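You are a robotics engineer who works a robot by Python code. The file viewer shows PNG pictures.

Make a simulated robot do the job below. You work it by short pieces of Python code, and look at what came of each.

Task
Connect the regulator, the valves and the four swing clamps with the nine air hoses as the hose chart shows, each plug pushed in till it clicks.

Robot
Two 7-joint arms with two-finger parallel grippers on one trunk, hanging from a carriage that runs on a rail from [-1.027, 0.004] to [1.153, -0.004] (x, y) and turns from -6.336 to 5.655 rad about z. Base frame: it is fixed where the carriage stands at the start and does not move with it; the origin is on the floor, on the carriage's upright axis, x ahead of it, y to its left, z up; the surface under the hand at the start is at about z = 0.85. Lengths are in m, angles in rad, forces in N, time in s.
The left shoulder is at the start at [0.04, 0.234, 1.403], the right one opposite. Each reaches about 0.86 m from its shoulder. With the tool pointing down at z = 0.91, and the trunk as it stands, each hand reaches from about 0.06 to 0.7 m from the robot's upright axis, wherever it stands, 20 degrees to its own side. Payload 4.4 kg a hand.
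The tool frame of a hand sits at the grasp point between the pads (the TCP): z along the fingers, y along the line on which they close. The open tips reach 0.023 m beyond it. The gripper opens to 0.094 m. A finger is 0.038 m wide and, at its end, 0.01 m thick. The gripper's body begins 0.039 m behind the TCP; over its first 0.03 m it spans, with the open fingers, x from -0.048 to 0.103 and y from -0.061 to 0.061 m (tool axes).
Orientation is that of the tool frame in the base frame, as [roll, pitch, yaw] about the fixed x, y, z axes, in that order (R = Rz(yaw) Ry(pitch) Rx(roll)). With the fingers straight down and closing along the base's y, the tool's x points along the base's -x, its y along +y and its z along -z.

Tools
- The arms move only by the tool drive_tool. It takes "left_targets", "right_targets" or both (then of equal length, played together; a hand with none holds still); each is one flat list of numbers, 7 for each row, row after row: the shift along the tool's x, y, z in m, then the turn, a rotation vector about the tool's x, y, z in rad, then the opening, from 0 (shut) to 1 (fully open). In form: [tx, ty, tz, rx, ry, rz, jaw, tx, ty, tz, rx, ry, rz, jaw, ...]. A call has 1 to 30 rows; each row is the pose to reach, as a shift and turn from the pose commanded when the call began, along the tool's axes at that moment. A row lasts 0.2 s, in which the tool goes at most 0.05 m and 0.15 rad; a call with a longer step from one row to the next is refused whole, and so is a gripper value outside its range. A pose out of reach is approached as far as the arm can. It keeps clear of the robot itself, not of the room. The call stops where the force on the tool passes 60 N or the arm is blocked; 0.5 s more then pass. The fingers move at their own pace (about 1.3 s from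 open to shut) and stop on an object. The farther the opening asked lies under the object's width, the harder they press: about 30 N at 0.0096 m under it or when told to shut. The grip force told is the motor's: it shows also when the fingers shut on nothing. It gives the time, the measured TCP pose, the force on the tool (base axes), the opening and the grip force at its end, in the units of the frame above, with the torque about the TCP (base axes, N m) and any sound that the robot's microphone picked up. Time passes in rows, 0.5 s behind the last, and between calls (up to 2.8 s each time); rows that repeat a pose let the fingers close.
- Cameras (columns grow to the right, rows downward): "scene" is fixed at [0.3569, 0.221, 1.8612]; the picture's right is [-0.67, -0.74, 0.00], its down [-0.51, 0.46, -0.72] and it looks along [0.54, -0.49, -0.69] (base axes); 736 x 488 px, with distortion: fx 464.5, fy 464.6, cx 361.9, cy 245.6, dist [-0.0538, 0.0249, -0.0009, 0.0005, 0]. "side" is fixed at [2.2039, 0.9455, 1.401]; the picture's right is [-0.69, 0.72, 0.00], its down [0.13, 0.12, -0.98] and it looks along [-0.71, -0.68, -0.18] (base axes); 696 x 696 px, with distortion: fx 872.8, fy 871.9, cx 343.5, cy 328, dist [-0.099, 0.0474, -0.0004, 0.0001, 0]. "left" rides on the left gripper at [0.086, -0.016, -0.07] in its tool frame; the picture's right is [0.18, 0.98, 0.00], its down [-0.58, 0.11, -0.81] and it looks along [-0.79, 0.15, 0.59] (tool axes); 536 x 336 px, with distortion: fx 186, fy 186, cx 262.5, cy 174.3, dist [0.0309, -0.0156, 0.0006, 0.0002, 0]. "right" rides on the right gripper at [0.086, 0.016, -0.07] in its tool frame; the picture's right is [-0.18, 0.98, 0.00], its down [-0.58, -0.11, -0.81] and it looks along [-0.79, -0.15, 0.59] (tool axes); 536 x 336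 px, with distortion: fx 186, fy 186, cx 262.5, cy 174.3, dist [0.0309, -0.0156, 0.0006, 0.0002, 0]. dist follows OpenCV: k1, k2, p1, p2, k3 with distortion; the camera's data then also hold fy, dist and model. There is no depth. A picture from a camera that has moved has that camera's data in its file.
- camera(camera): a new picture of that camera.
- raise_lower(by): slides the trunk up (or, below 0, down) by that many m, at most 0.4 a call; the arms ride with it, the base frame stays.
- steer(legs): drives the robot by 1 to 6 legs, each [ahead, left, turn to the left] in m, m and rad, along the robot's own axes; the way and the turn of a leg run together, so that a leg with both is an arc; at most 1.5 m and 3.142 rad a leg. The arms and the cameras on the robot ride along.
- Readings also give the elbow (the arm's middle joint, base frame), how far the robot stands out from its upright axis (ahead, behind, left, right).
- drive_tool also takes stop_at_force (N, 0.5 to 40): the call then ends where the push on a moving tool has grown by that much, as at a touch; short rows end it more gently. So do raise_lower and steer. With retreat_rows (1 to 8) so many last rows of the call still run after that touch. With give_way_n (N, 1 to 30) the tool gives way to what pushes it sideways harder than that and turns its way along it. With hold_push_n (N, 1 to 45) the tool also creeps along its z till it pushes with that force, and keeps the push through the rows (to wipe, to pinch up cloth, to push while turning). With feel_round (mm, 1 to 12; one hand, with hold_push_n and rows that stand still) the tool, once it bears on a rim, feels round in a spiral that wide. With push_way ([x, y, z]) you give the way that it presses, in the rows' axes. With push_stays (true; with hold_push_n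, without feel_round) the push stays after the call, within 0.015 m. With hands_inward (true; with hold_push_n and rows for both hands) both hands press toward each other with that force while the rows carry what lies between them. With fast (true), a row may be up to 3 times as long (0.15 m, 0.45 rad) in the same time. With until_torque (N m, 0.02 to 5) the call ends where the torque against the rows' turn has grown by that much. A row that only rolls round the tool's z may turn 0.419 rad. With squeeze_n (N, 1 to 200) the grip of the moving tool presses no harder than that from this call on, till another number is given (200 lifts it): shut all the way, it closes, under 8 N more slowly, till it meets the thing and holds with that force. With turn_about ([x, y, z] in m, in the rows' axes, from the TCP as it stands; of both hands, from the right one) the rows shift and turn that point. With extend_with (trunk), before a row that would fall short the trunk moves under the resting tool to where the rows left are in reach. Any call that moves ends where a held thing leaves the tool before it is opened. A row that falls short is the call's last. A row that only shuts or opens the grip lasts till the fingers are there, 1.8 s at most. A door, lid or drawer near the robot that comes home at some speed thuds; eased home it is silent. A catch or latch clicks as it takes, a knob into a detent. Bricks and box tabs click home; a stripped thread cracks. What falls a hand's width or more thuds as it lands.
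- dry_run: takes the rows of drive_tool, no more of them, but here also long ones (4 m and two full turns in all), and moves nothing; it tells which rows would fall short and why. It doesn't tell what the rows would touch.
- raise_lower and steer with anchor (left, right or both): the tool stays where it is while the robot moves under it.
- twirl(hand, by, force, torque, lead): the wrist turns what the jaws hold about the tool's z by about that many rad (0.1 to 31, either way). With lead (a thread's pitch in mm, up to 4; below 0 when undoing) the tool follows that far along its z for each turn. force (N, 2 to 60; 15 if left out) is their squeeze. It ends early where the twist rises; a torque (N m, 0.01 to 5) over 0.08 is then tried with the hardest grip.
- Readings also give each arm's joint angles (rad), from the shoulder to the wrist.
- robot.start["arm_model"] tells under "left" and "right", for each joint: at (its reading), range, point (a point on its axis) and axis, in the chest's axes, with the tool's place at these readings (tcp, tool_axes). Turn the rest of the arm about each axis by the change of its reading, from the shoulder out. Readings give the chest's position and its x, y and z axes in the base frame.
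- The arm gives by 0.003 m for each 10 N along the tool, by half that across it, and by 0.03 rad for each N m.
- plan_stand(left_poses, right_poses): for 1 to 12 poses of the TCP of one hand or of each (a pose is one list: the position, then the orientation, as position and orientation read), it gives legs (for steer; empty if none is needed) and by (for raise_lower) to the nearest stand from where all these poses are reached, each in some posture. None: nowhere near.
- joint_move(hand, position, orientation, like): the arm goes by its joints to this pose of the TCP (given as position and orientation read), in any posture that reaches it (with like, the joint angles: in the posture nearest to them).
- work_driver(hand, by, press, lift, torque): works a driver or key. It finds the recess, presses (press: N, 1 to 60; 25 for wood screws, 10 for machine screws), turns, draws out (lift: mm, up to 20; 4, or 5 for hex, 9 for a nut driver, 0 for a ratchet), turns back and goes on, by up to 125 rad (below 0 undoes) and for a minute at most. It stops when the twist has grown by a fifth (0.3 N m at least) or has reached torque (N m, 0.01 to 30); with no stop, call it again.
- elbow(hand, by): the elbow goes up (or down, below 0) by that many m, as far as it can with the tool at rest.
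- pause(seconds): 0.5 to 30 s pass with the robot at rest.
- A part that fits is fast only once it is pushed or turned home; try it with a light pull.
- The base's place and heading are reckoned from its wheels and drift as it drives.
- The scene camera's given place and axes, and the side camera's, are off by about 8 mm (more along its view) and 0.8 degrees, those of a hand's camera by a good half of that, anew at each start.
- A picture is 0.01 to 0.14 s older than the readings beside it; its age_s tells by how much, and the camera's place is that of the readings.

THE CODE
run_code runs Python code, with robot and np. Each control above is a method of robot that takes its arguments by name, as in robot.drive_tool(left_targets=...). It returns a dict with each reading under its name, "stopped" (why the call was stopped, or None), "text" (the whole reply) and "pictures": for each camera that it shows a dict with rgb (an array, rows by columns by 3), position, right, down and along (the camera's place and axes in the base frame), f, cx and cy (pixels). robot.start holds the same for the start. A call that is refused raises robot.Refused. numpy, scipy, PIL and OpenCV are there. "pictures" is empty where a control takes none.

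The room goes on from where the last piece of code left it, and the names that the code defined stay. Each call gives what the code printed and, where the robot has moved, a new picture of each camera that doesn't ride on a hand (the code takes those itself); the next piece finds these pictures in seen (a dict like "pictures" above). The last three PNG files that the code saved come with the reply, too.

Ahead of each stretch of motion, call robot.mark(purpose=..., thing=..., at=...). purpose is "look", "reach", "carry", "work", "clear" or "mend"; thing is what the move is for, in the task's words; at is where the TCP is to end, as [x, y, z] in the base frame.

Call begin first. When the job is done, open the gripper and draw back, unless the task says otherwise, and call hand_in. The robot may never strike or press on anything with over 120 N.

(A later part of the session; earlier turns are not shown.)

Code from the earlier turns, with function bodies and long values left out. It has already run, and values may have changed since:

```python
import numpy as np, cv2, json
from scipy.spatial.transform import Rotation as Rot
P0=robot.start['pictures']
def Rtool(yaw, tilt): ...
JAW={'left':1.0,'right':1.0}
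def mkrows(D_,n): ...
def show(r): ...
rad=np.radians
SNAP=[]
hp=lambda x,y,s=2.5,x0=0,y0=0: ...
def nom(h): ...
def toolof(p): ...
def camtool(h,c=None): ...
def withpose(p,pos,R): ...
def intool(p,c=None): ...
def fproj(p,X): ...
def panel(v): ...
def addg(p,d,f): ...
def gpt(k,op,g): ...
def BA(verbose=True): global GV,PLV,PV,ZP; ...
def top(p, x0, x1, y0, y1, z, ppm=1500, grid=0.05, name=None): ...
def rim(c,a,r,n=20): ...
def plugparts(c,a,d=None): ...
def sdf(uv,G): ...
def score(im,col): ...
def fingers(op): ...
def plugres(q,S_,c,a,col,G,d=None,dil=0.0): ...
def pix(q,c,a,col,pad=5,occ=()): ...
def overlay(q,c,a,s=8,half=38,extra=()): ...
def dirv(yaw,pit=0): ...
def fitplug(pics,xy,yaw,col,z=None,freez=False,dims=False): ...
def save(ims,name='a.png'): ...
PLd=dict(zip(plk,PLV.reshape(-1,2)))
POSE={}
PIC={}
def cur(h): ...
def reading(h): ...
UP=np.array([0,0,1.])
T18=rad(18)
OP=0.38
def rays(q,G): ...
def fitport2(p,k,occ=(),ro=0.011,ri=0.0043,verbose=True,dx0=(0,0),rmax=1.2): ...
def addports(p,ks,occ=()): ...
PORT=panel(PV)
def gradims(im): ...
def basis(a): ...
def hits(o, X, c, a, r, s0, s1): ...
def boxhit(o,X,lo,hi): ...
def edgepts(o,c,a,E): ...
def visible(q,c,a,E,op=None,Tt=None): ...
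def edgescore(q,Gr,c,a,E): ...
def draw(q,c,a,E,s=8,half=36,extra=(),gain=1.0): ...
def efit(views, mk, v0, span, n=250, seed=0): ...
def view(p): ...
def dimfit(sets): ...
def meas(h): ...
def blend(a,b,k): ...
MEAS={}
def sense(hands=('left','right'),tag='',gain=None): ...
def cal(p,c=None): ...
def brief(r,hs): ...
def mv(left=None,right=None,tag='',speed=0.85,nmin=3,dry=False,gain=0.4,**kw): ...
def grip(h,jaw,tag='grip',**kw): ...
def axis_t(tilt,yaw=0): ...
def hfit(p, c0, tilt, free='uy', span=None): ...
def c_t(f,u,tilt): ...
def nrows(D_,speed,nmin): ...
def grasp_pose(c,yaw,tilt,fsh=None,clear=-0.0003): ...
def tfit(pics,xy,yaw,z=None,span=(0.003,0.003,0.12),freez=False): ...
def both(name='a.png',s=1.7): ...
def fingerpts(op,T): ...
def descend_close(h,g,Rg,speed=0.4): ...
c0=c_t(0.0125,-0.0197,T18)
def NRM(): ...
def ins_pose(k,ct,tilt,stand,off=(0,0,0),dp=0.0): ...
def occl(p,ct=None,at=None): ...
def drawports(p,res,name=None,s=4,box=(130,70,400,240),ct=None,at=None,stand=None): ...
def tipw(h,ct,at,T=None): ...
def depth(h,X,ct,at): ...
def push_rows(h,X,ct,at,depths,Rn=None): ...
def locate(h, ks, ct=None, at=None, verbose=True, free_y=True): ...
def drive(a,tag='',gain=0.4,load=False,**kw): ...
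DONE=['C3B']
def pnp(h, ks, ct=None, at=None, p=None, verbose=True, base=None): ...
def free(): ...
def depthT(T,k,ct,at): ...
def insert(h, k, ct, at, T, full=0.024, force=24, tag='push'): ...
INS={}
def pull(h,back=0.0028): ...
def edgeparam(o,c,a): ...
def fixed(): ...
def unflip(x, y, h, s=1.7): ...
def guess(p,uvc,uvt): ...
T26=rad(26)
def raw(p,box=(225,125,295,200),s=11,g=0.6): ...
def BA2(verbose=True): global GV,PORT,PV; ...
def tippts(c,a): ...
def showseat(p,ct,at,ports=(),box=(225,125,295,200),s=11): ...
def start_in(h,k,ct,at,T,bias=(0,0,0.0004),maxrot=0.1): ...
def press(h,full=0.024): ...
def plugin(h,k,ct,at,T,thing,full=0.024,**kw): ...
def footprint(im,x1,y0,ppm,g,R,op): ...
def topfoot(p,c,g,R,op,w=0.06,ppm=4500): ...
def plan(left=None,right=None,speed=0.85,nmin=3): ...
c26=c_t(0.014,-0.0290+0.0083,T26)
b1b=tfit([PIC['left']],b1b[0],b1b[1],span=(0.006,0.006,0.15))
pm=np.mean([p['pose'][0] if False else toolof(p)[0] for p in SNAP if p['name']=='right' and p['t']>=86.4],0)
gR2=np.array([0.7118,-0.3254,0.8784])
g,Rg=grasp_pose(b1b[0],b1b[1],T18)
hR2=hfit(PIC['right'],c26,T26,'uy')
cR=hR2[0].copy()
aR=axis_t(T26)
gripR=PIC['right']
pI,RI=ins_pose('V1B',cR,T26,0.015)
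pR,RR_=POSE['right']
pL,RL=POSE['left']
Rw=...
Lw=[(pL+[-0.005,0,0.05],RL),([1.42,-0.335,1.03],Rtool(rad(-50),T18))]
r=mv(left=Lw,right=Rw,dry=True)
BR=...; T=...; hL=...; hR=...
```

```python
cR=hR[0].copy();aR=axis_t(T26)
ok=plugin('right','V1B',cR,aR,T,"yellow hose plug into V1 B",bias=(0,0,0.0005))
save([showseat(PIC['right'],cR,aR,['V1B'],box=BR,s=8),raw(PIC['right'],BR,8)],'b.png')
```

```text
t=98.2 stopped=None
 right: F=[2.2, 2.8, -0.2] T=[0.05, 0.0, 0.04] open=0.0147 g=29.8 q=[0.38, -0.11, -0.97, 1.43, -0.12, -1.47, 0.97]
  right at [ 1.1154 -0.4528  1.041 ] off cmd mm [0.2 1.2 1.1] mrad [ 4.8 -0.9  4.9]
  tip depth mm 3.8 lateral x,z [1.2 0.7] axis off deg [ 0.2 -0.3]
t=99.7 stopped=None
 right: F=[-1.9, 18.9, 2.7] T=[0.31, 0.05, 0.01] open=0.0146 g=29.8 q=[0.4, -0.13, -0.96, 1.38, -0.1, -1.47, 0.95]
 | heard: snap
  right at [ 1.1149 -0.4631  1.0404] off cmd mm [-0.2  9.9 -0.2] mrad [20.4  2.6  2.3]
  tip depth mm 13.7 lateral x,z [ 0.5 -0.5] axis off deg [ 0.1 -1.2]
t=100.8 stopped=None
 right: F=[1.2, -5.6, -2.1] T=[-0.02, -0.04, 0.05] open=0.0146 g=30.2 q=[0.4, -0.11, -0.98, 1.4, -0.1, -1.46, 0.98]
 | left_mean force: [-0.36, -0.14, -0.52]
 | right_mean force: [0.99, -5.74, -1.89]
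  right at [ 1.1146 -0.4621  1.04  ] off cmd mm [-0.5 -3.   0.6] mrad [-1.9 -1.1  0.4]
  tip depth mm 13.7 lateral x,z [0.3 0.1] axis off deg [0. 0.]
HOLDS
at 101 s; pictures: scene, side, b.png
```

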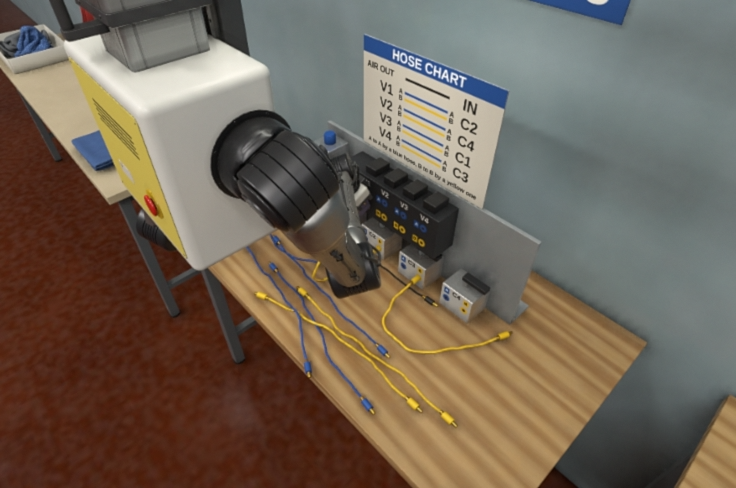

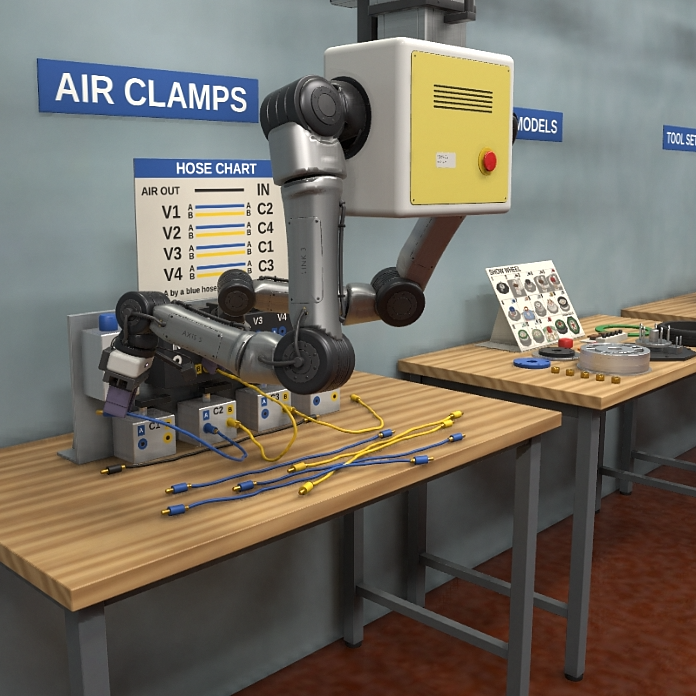

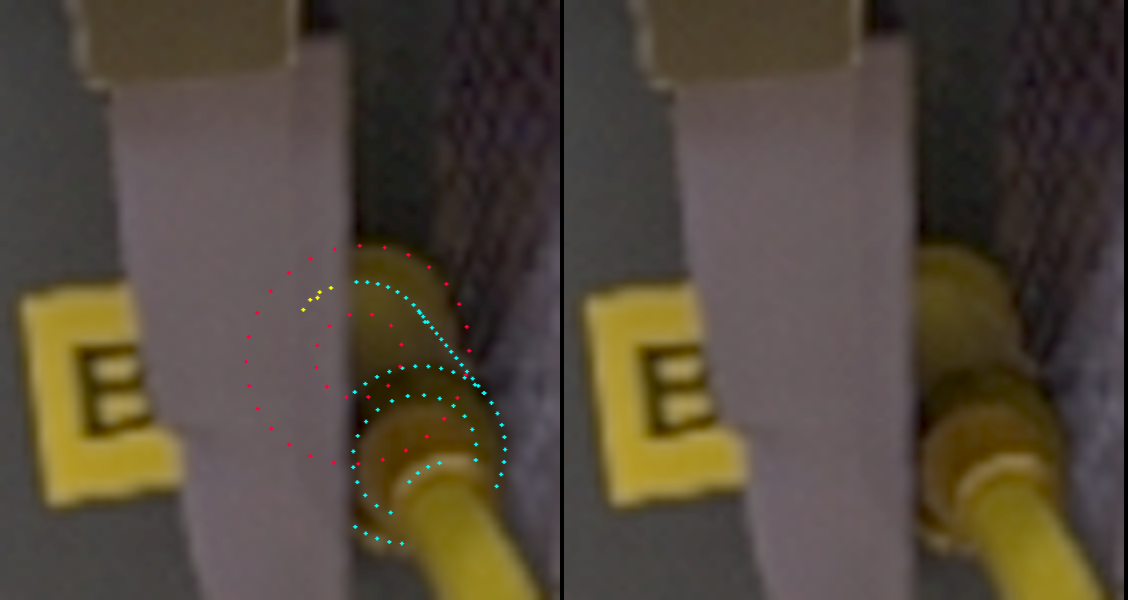

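```python
cL=hL[0].copy();dpL=rad(2.3);aL=axis_t(T18+dpL);liftL=PIC['left']
pI,RI=ins_pose('V1A',cL,T18,0.015,dp=dpL)
b2b=tfit([P0['scene']],PLd['b2b'],rad(178),span=(0.004,0.004,0.15))
gR,RR2=grasp_pose(b2b[0],b2b[1],T18)
pR,RR_=POSE['right'];JAW['right']=0.30;DELAY={'right':1,'left':7}
Rw=[(pR+[0,0.022,0.04],RR_),([0.97,-0.36,1.085],Rtool(rad(-115),rad(22))),(gR+[0.01,-0.01,0.085],Rtool(rad(-172),T18)),(gR+UP*0.045,RR2)]
Lw=[([1.25,-0.36,1.10],Rtool(rad(-80),rad(20))),(pI+[0.006,0.024,0.004],RI),(pI,RI)]
robot.mark(purpose="carry",thing="blue hose plug to V1 A",at=list(map(float,pI)))
mv(left=Lw,right=Rw,tag='stand',speed={'left':0.7,'right':0.85},gain=0.7);DELAY={}
hL2=hfit(PIC['left'],cL,T18+dpL,'uyp')
T=pnp('left',free(),cL,aL);depthT(T,'V1A',cL,aL)
BL=(225,122,295,197)
save([showseat(liftL,cL,aL,box=BL,s=8),showseat(PIC['left'],cL,aL,['V1A'],box=BL,s=8),raw(PIC['left'],BL,8)],'b.png');both()
b2b=tfit([PIC['right']],b2b[0],b2b[1],span=(0.005,0.005,0.15));gR,RR2=grasp_pose(b2b[0],b2b[1],T18)
save(b2b[2]+[topfoot(PIC['right'],b2b[0],gR,RR2,0.028)],'c.png')
```

```text
plug [ 0.8116 -0.2611  0.8577] yaw 180.1 score 0.662
t=106.7 stopped=None
 left: F=[0.5, -0.7, 0.0] T=[-0.02, -0.03, -0.04] open=0.0146 g=29.8 q=[0.01, -0.13, -0.29, 1.96, -0.22, -1.67, 0.23]
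 right: F=[0.5, -0.6, -0.6] T=[0.02, -0.02, 0.01] open=0.0282 g=0.1 q=[-0.29, 0.11, -0.37, 1.8, -0.3, -1.61, 1.94]
  left at [ 1.1151 -0.4347  1.0891] off cmd mm [-1.2  0.1  0.7] mrad [ 2.7 -4.8  3.5]
  right at [ 0.8236 -0.2601  0.9234] off cmd mm [-0.2  0.9  1.3] mrad [ 0.6 -0.2  1.1]
 in hand {'u': -1.25, 'y': -0.8, 'p': 6.25} score 0.441
 pnp mm [ 0.17 -0.94  0.27] mrad [-0.8  0.6 -1.2] | V1A:[0.1 0.1] C1A:[0.1 0. ] C1B:[-0.1  0. ] V2A:[-0. -0.] V2B:[-0.  0.] V3A:[ 0. -0.] V3B:[0. 0.] V4B:[-0.3  0.1] IN:[ 0.  -0.1] OUT:[-0.1  0. ]
  tip depth mm -14.1 lateral x,z [-0.8  0.9] axis off deg [ 0.1 -0.1]
plug [ 0.8124 -0.2612  0.8577] yaw 174.9 score 0.665
at 107 s; pictures: scene, side, b.png, a.png, c.png
```

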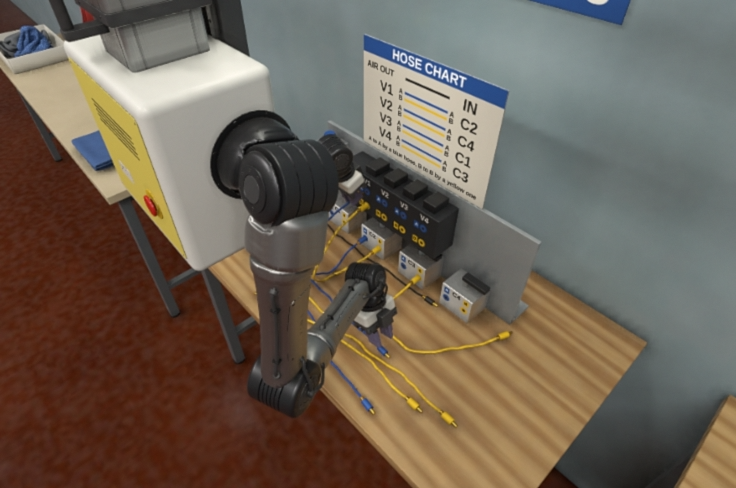

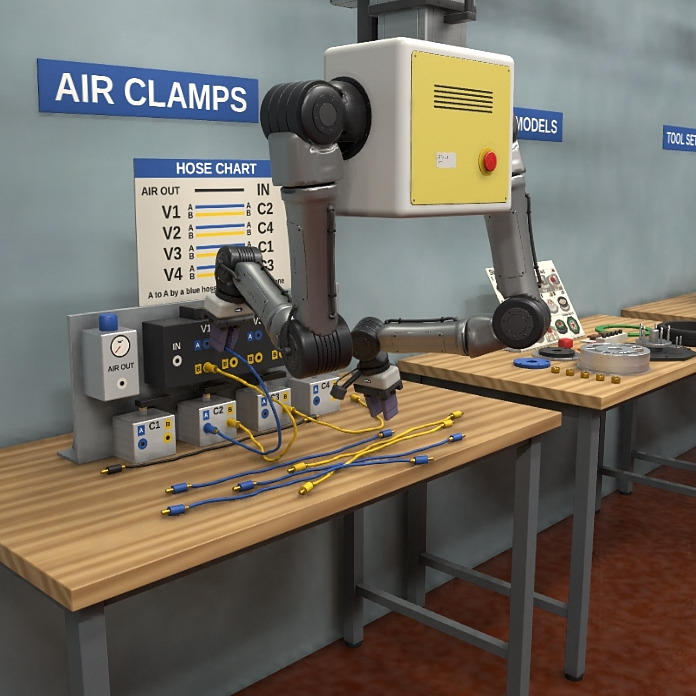

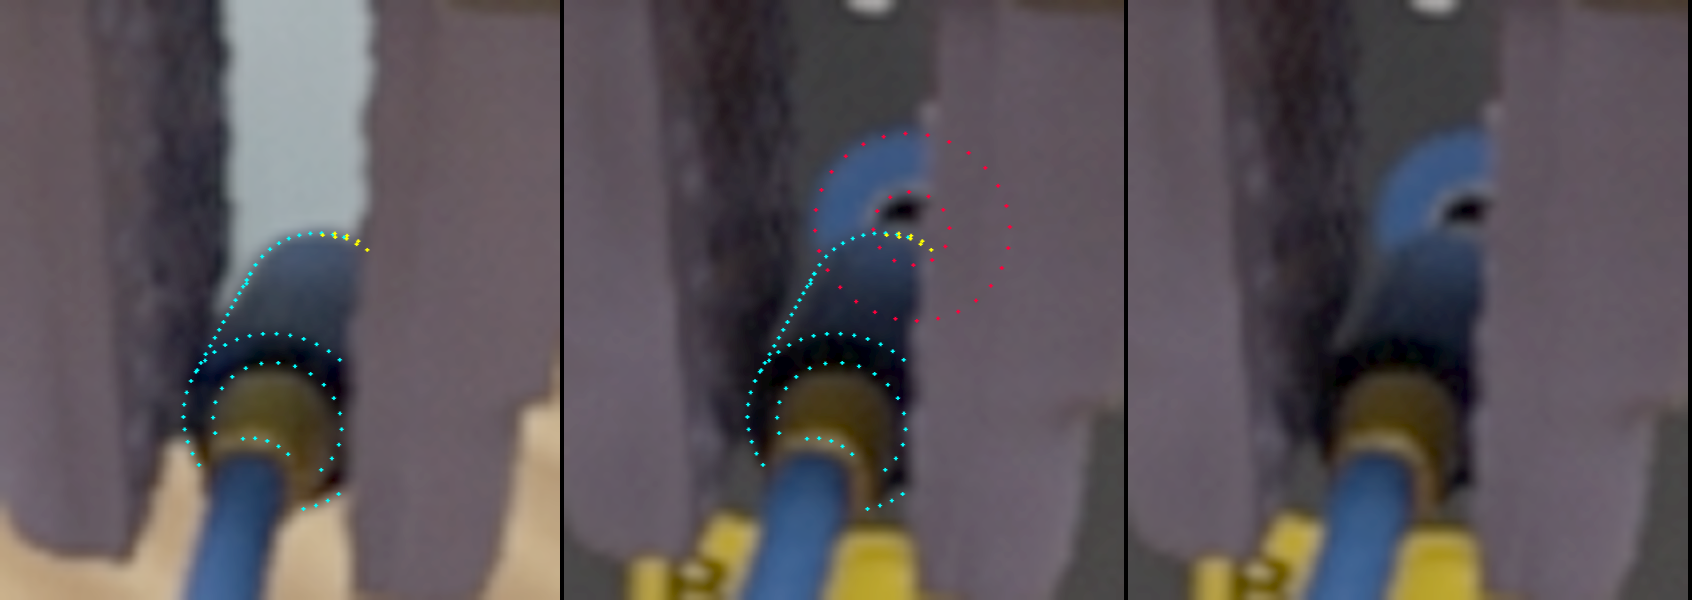

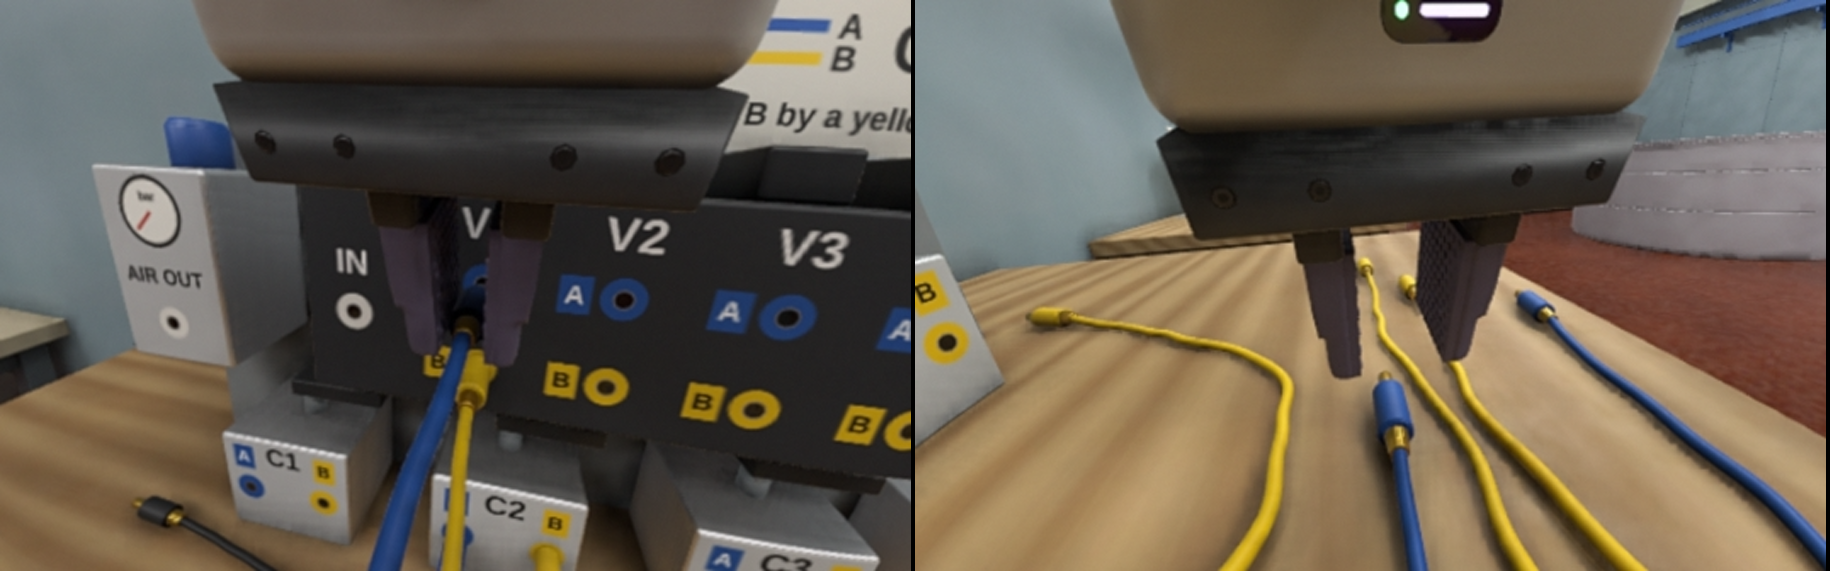

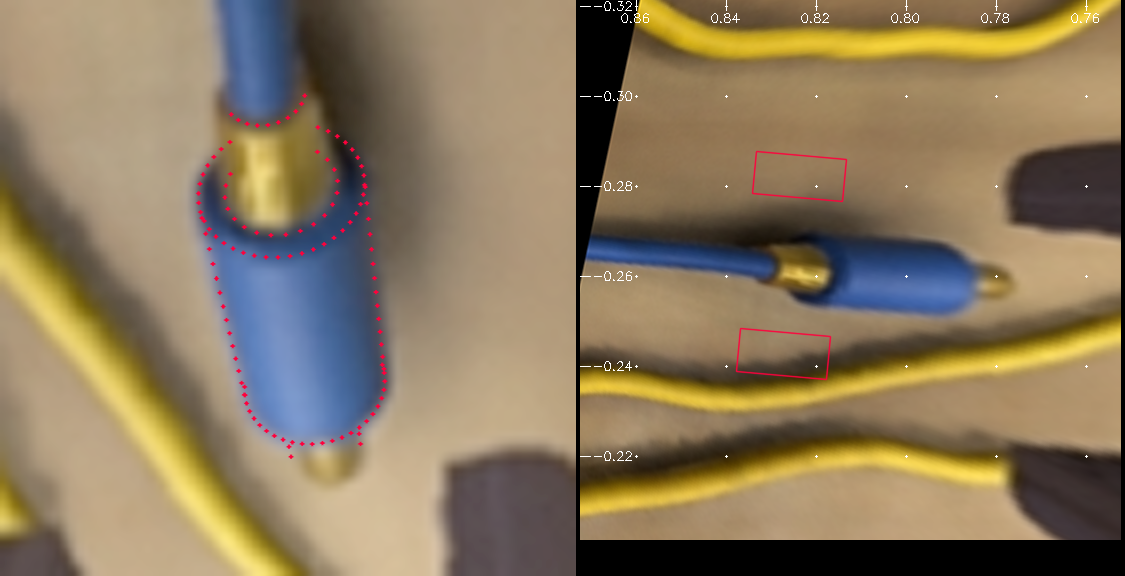

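```python
preR=PIC['right'];preRpose=POSE['right']
ok=plugin('left','V1A',cL,aL,T,"blue hose plug into V1 A",bias=(0,0,0.0002))
save([showseat(PIC['left'],cL,aL,['V1A'],box=BL,s=8),raw(PIC['left'],BL,8)],'b.png')
```

```text
t=108.7 stopped=None
 left: F=[-0.7, 4.3, 1.4] T=[-0.01, 0.02, -0.07] open=0.0146 g=29.9 q=[0.06, -0.13, -0.27, 1.91, -0.2, -1.66, 0.22]
  left at [ 1.1151 -0.4532  1.0882] off cmd mm [-1.   1.5 -0.4] mrad [ 1.9  2.9 -0.6]
  tip depth mm 3.5 lateral x,z [-0.4 -0.6] axis off deg [-0.1 -0.1]
t=110.0 stopped=None
 left: F=[-0.8, 29.0, 4.3] T=[0.62, 0.03, -0.04] open=0.0146 g=30.5 q=[0.1, -0.13, -0.26, 1.87, -0.19, -1.68, 0.21]
 | heard: snap
  left at [ 1.1157 -0.4609  1.0862] off cmd mm [-0.4 12.9 -3.4] mrad [34.7  2.4 -5.5]
  tip depth mm 11.0 lateral x,z [-0.4 -3. ] axis off deg [-0.3 -2. ]
t=111.1 stopped=None
 left: F=[-1.9, 0.7, -0.2] T=[0.13, 0.04, -0.08] open=0.0146 g=30.2 q=[0.08, -0.13, -0.26, 1.89, -0.2, -1.66, 0.22]
 | left_mean force: [-2.68, -0.41, -0.71]
 | right_mean force: [-0.24, 0.39, 0.26]
  left at [ 1.1156 -0.46    1.0869] off cmd mm [-0.5 -0.3 -1.6] mrad [ 4.1  3.5 -4.4]
  tip depth mm 11.1 lateral x,z [-0.4 -1.3] axis off deg [-0.3 -0.3]
DOES NOT HOLD
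at 111 s; pictures: scene, side, b.png
```

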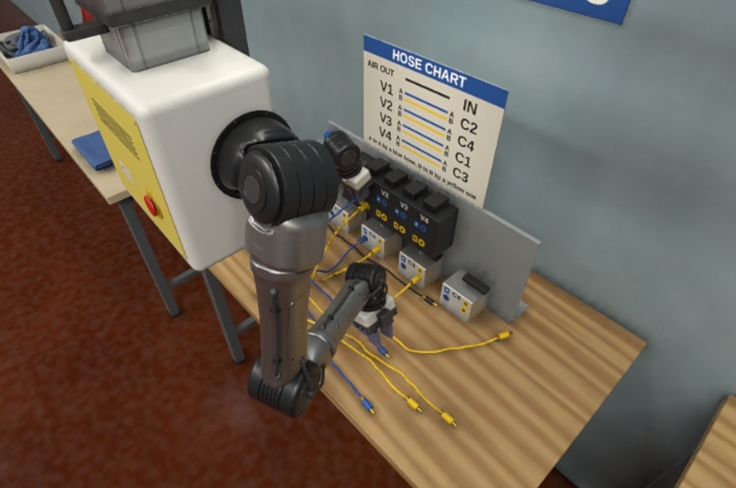

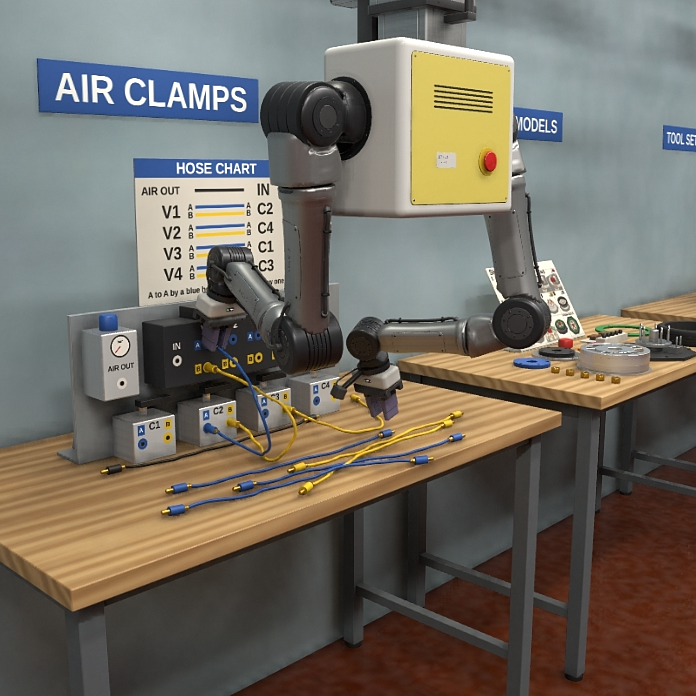

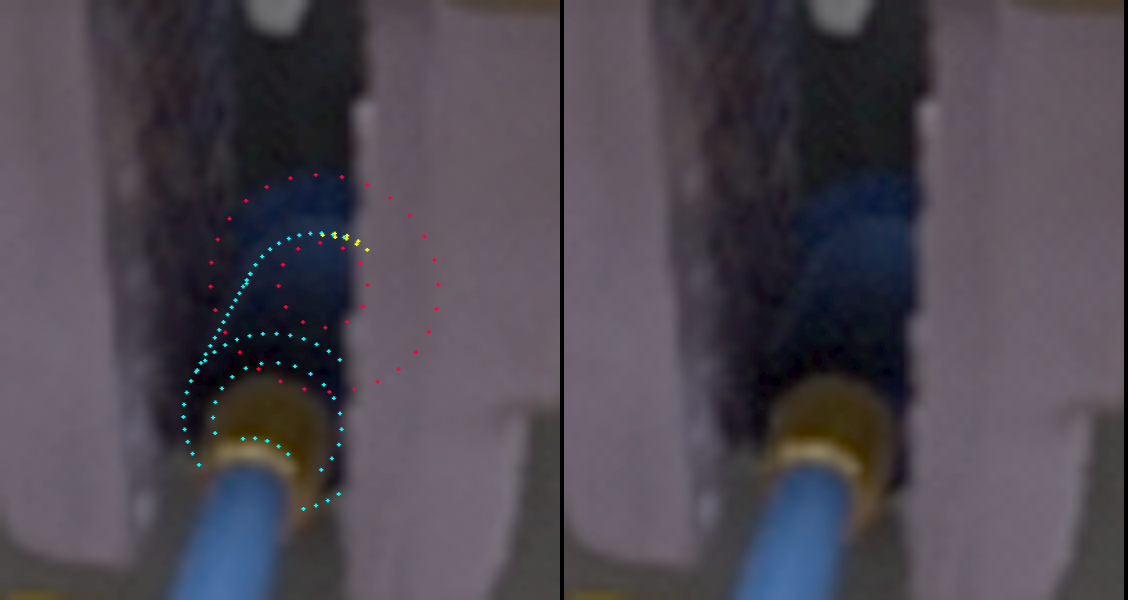

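```python
def pull(h,back=0.0038):
    I=INS[h];d=I.get('dseat',0.014);p0,R0=POSE[h];d0=(p0+R0@(I['ct']+I['at']*0.027)-PORT[I['k']])@NRM()
    ds=([d+0.004,d] if d0>d+0.005 else [])+[d-back]*3
    r=drive(push_rows(h,PORT[I['k']],I['ct'],I['at'],ds,I['Rn']),'pull',load=True)
    r['d']=depthT(pnp(h,free(),I['ct'],I['at'],verbose=False),I['k'],I['ct'],I['at']);return r
def press(h,full=0.023):
    I=INS[h];p0,R0=POSE[h];tip=I['ct']+I['at']*0.027;rows=[];d0=(p0+R0@tip-PORT[I['k']])@NRM()
    for d in list(np.arange(d0+0.004,full-0.001,0.004))+[full]:
        p=PORT[I['k']]+NRM()*d+UP*0.07*max(0,d-0.008)-I['Rn']@tip;rows+=list(R0.T@(p-p0))+list(Rot.from_matrix(R0.T@I['Rn']).as_rotvec())+[JAW[h]]
    r=drive({h+'_targets':[float(x) for x in rows]},'push',load=True,stop_at_force=30)
    I['dseat']=depthT(pnp(h,free(),I['ct'],I['at'],verbose=False),I['k'],I['ct'],I['at']);return r
INS['left']['dseat']=0.011
robot.mark(purpose="work",thing="blue hose plug in V1 A, light pull",at=list(map(float,POSE['left'][0]+[0,0.003,0])))
r=pull('left')
Sc,Sd=fixed()
def seatview(p,ks,s=12,half=22):
    q=cal(p);out=[]
    for k in ks:
        c=PORT[k]-NRM()*0.013;E=visible(q,c,NRM(),edgeparam(q['position'],c,NRM()));out.append(draw(q,c,NRM(),E[E[:,0]<0.0135][::2],s=s,half=half))
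    return out
save(seatview(Sc,['V1B','V1A','C2A'],half=16,s=14),'b.png')
```

```text
t=111.8 stopped=None
 left: F=[-3.1, -5.6, -1.2] T=[0.03, 0.06, -0.12] open=0.0146 g=30.2 q=[0.07, -0.13, -0.27, 1.9, -0.2, -1.65, 0.22]
 | left_mean force: [-2.44, -5.53, -1.16]
 | right_mean force: [-0.13, -0.17, 0.08]
  left at [ 1.1158 -0.4599  1.087 ] off cmd mm [-0.3 -3.  -1.5] mrad [-2.5  4.5 -5.3]
  tip depth mm 11.0 lateral x,z [-0.3 -0.7] axis off deg [-0.3  0.1]
at 112 s; pictures: scene, side, b.png
```

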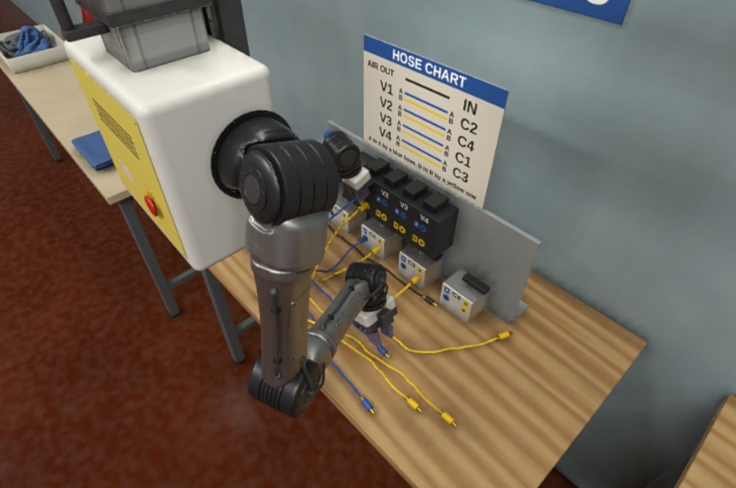

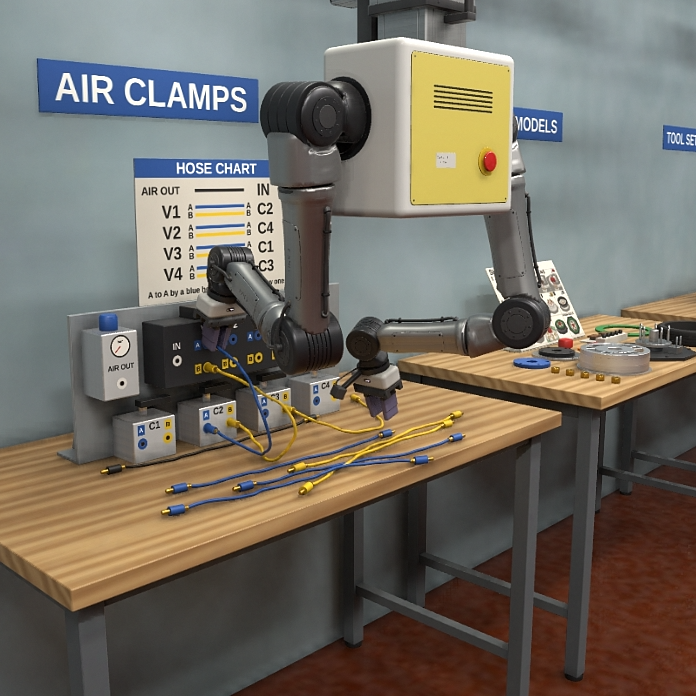

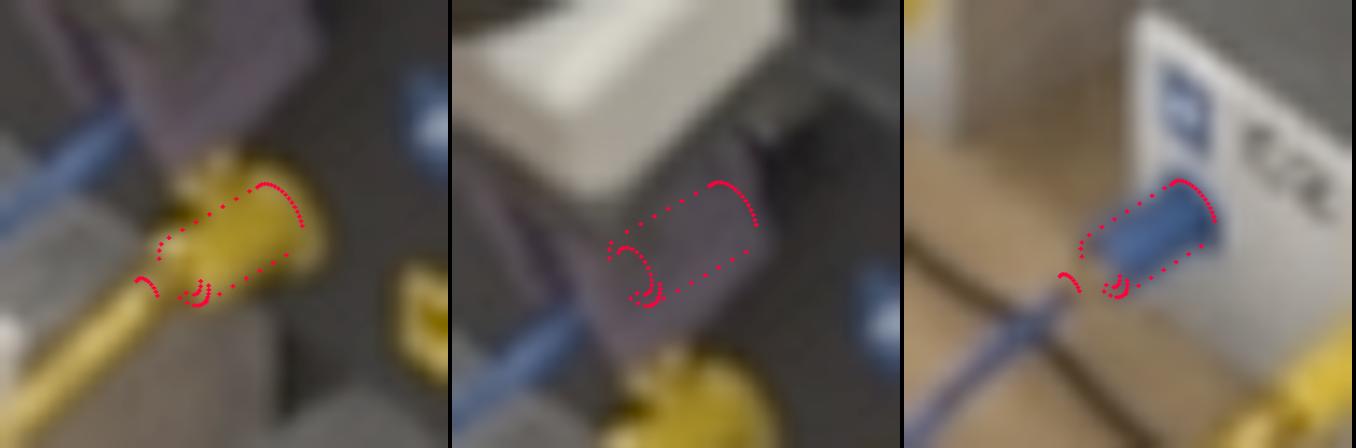

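```python
DONE.append('V1A')
def find(n,t): return [p for p in SNAP if p['name']==n and abs(p['t']-t)<0.06][-1]
def mpose(p):
    T=toolof(p);return T
cases=[('left',17.3,19.3,44.4,'C2B',(1.137,-0.4127),-24),('right',24.0,25.7,35.2,'C3B',(1.1365,-0.3658),10),('left',49.9,51.9,81.9,'C2A',(1.3885,-0.42),16),('right',74.4,91.3,100.8,'V1B',(0.7015,-0.335),-147),('left',86.5,91.3,111.8,'V1A',(1.5194,-0.3286),-20)]
for h,tp,tg,ts,k,xy,yw in cases:
    pp,pg_,ps=dict(find(h,tp)),dict(find(h,tg)),find(h,ts)
    pp['pose']=toolof(pp);pg_['pose']=toolof(pg_)
    c,y,_=tfit([pp],xy,rad(yw));cz,_,_=tfit([pp],c,y,freez=True)
    Tg=pg_['pose'];fpred=(c-Tg[0])@dirv(y)+0.013
    Ts=pnp(h,[x for x in PORT if x not in DONE[:DONE.index(k)+1]],p=ps,base=ps['meas'],verbose=False)
    print(h,k,'pred shoulder',round(fpred*1e3,1),'true',round((PORT[k]-Ts[0])@NRM()*1e3,1),'free z',round(cz[2],4),'grasp z',round(Tg[0][2],4))
```

```text
plug [ 1.1382 -0.4129  0.8577] yaw -25.1 score 0.598
plug [ 1.1427 -0.4141  0.8533] yaw -26.4 score 0.612
left C2B pred shoulder 25.6 true 27.6 free z 0.8533 grasp z 0.877
plug [ 1.1356 -0.3652  0.8577] yaw 10.4 score 0.655
plug [ 1.1379 -0.3652  0.8554] yaw 10.2 score 0.66
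right C3B pred shoulder 25.0 true 25.8 free z 0.8554 grasp z 0.8773
plug [ 1.389  -0.4217  0.8577] yaw 15.2 score 0.629
plug [ 1.3902 -0.4213  0.8566] yaw 15.1 score 0.63
left C2A pred shoulder 24.9 true 26.8 free z 0.8566 grasp z 0.8771
plug [ 0.7026 -0.3344  0.8577] yaw -147.7 score 0.605
plug [ 0.7006 -0.3353  0.8561] yaw -147.6 score 0.608
right V1B pred shoulder 26.1 true 27.4 free z 0.8561 grasp z 0.8792
plug [ 1.5199 -0.3286  0.8577] yaw -19.9 score 0.64
plug [ 1.5191 -0.3283  0.8585] yaw -20.0 score 0.641
left V1A pred shoulder 25.3 true 29.3 free z 0.8585 grasp z 0.8779
at 112 s; pictures: none, as the robot has not moved
```

```python
def lat(yaw): return np.array([-np.sin(yaw),np.cos(yaw),0])
POSE['right']=preR['pose']=blend(preRpose,toolof(preR),0.3)
b2b=tfit([preR],b2b[0],b2b[1]);gR,RR2=grasp_pose(b2b[0],b2b[1],T18,fsh=0.0247);gR=gR+0.0015*lat(b2b[1])
b2a=tfit([Sd],PLd['b2a'],rad(-8),span=(0.006,0.006,0.2))
g,Rg=grasp_pose(b2a[0],b2a[1],T18)
pL,RL=POSE['left'];JAW['left']=OP;DELAY={'left':1};CLOSE={'right'}
robot.mark(purpose="reach",thing="blue hose for V4 A - C3 A",at=list(map(float,gR)))
mv(left=[(pL+[0,0.022,0.04],RL),([1.25,-0.36,1.12],Rtool(rad(-55),T18)),(g+[0.005,-0.01,0.11],Rtool(b2a[1]-rad(8),T18)),(g+UP*0.05,Rg)],right=[(gR,RR2)],speed={'left':0.85,'right':0.35},tag='grip',gain=0.7);DELAY={};CLOSE=set()
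hR=hfit(PIC['right'],c0,T18,'uyp');gripR=PIC['right']
Sc,Sd=fixed()
save(hR[2]+seatview(Sc,['V1B','V1A'],half=16,s=14),'b.png');both()
```

```text
plug [ 0.8119 -0.2614  0.8577] yaw 174.9 score 0.665
plug [ 1.3294 -0.2993  0.8577] yaw -16.8 score 0.79
t=116.5 stopped=None
 left: F=[0.3, -0.4, 0.3] T=[0.03, 0.01, 0.02] open=0.0354 g=0.1 q=[-0.3, -0.16, 0.21, 1.82, -0.36, -1.34, 1.1]
 right: F=[-1.3, 0.3, 0.0] T=[0.02, -0.02, -0.02] open=0.0145 g=29.9 q=[-0.26, 0.06, -0.34, 1.62, -0.32, -1.49, 2.02]
  left at [ 1.3186 -0.296   0.9263] off cmd mm [ 0.9 -0.2 -0.8] mrad [-0.9  0.7 -6.3]
  right at [ 0.8234 -0.2636  0.8778] off cmd mm [-0.   0.3  0.6] mrad [2.4 2.1 4. ]
 in hand {'u': 0.79, 'y': -0.1, 'p': 5.51} score 0.685
at 116 s; pictures: scene, side, b.png, a.png
```

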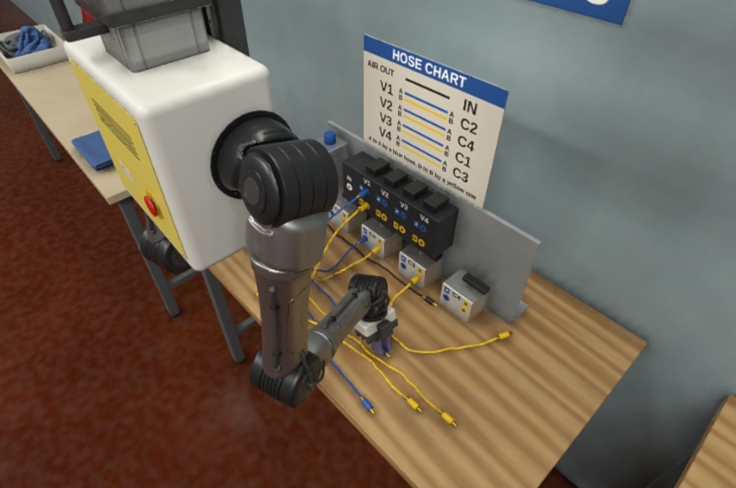

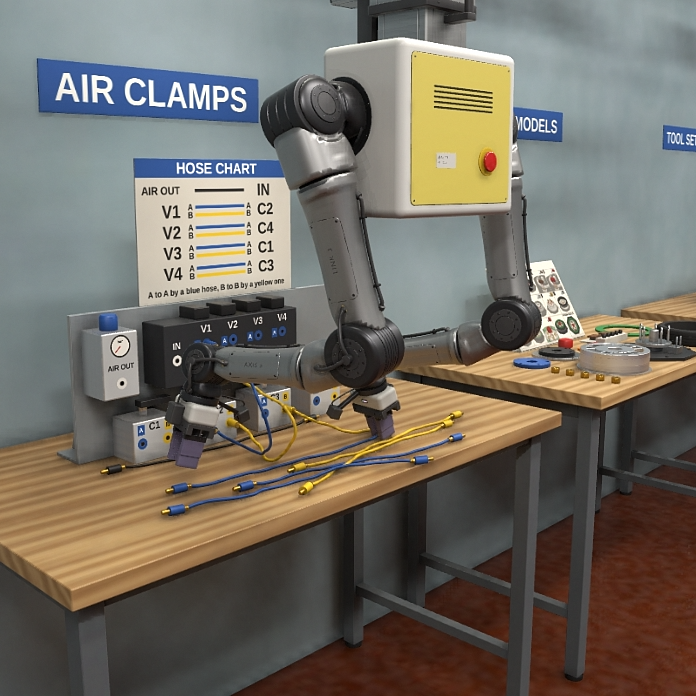

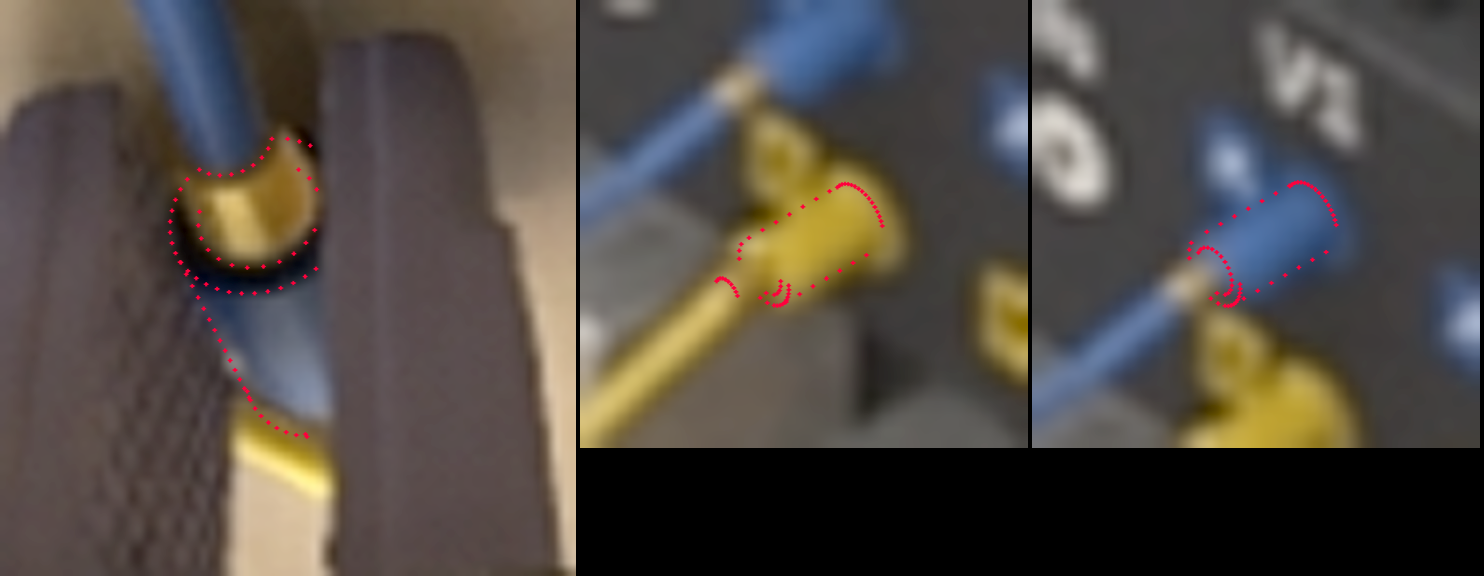

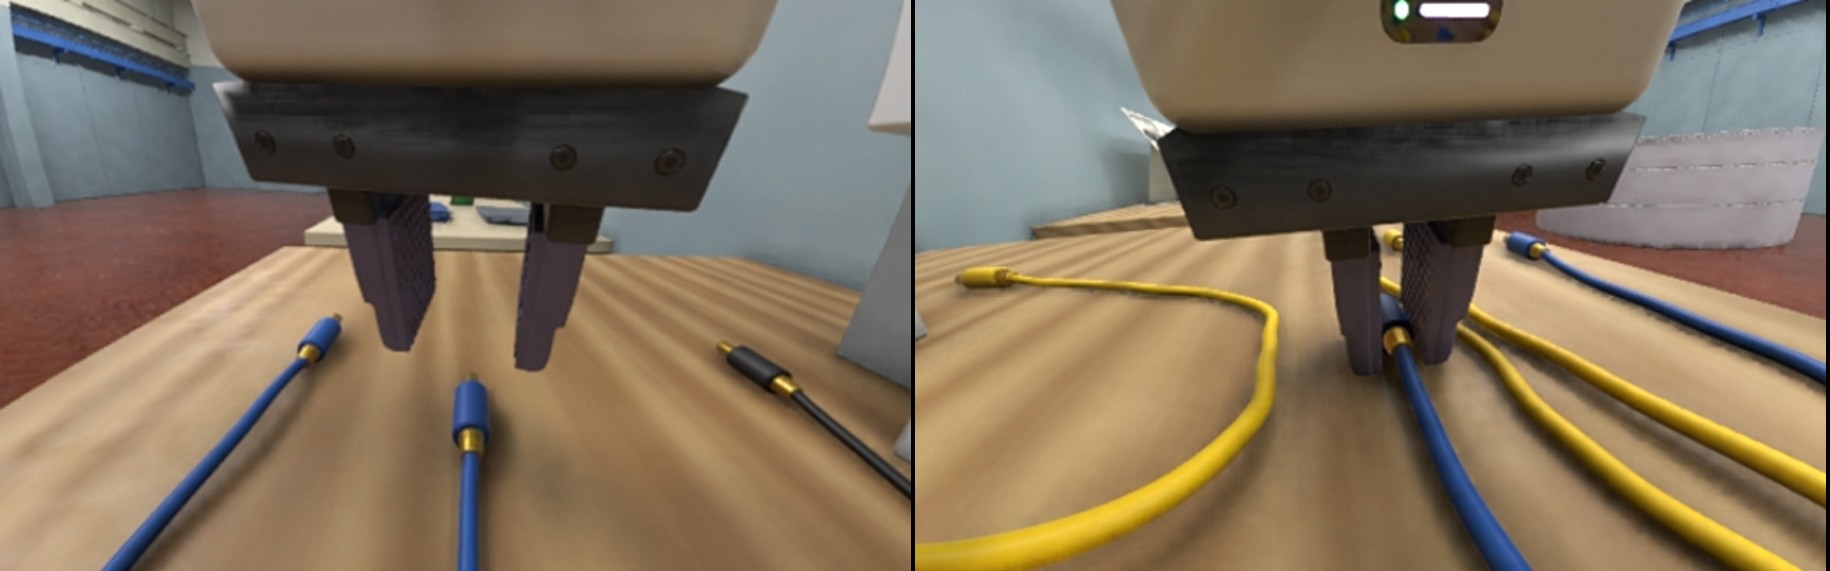

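```python
cR=c_t(0.0128,-0.0197,T18);aR=axis_t(T18)
pI,RI=ins_pose('C3A',cR,T18,0.017)
pR,RR_=POSE['right']
Rw=[(pR+[0.003,-0.004,0.045],Rtool(rad(178),T18)),([0.885,-0.335,0.955],Rtool(rad(-135),T18)),(pI+[-0.006,0.025,0.014],Rtool(rad(-94),T18)),(pI,RI)]
robot.mark(purpose="carry",thing="blue hose plug to C3 A",at=list(map(float,pI)))
mv(right=Rw,tag='stand',speed=0.8,gain=0.7)
hR=hfit(PIC['right'],cR,T18,'uyp');hR1=hfit(PIC['right'],cR,T18,'uy')
T=pnp('right',free(),cR,aR);depthT(T,'C3A',*hR[:2])
save([showseat(gripR,*hR[:2],box=BR,s=8),showseat(PIC['right'],*hR[:2],['C3A'],box=BR,s=8),raw(PIC['right'],BR,8)],'b.png');both()
```

```text
t=120.6 stopped=None
 right: F=[-0.2, -0.6, 0.5] T=[-0.01, 0.0, 0.02] open=0.014 g=30.1 q=[0.25, 0.16, -0.87, 1.36, 0.06, -1.19, 0.85]
  right at [ 0.9605 -0.4346  0.9087] off cmd mm [ 0.4 -1.9  0.5] mrad [-5.5 -3.6 -5.3]
 in hand {'u': -1.46, 'y': -0.38, 'p': 0.66} score 0.542
 in hand {'u': -1.62, 'y': -0.39} score 0.54
 pnp mm [-0.17 -0.08 -0.68] mrad [ 0.2 -1.2  0.6] | C4A:[-0.  0.] C4B:[ 0. -0.]
  tip depth mm -14.9 lateral x,z [-0.3 -1.1] axis off deg [-0.3  1. ]
at 121 s; pictures: scene, side, b.png, a.png
```

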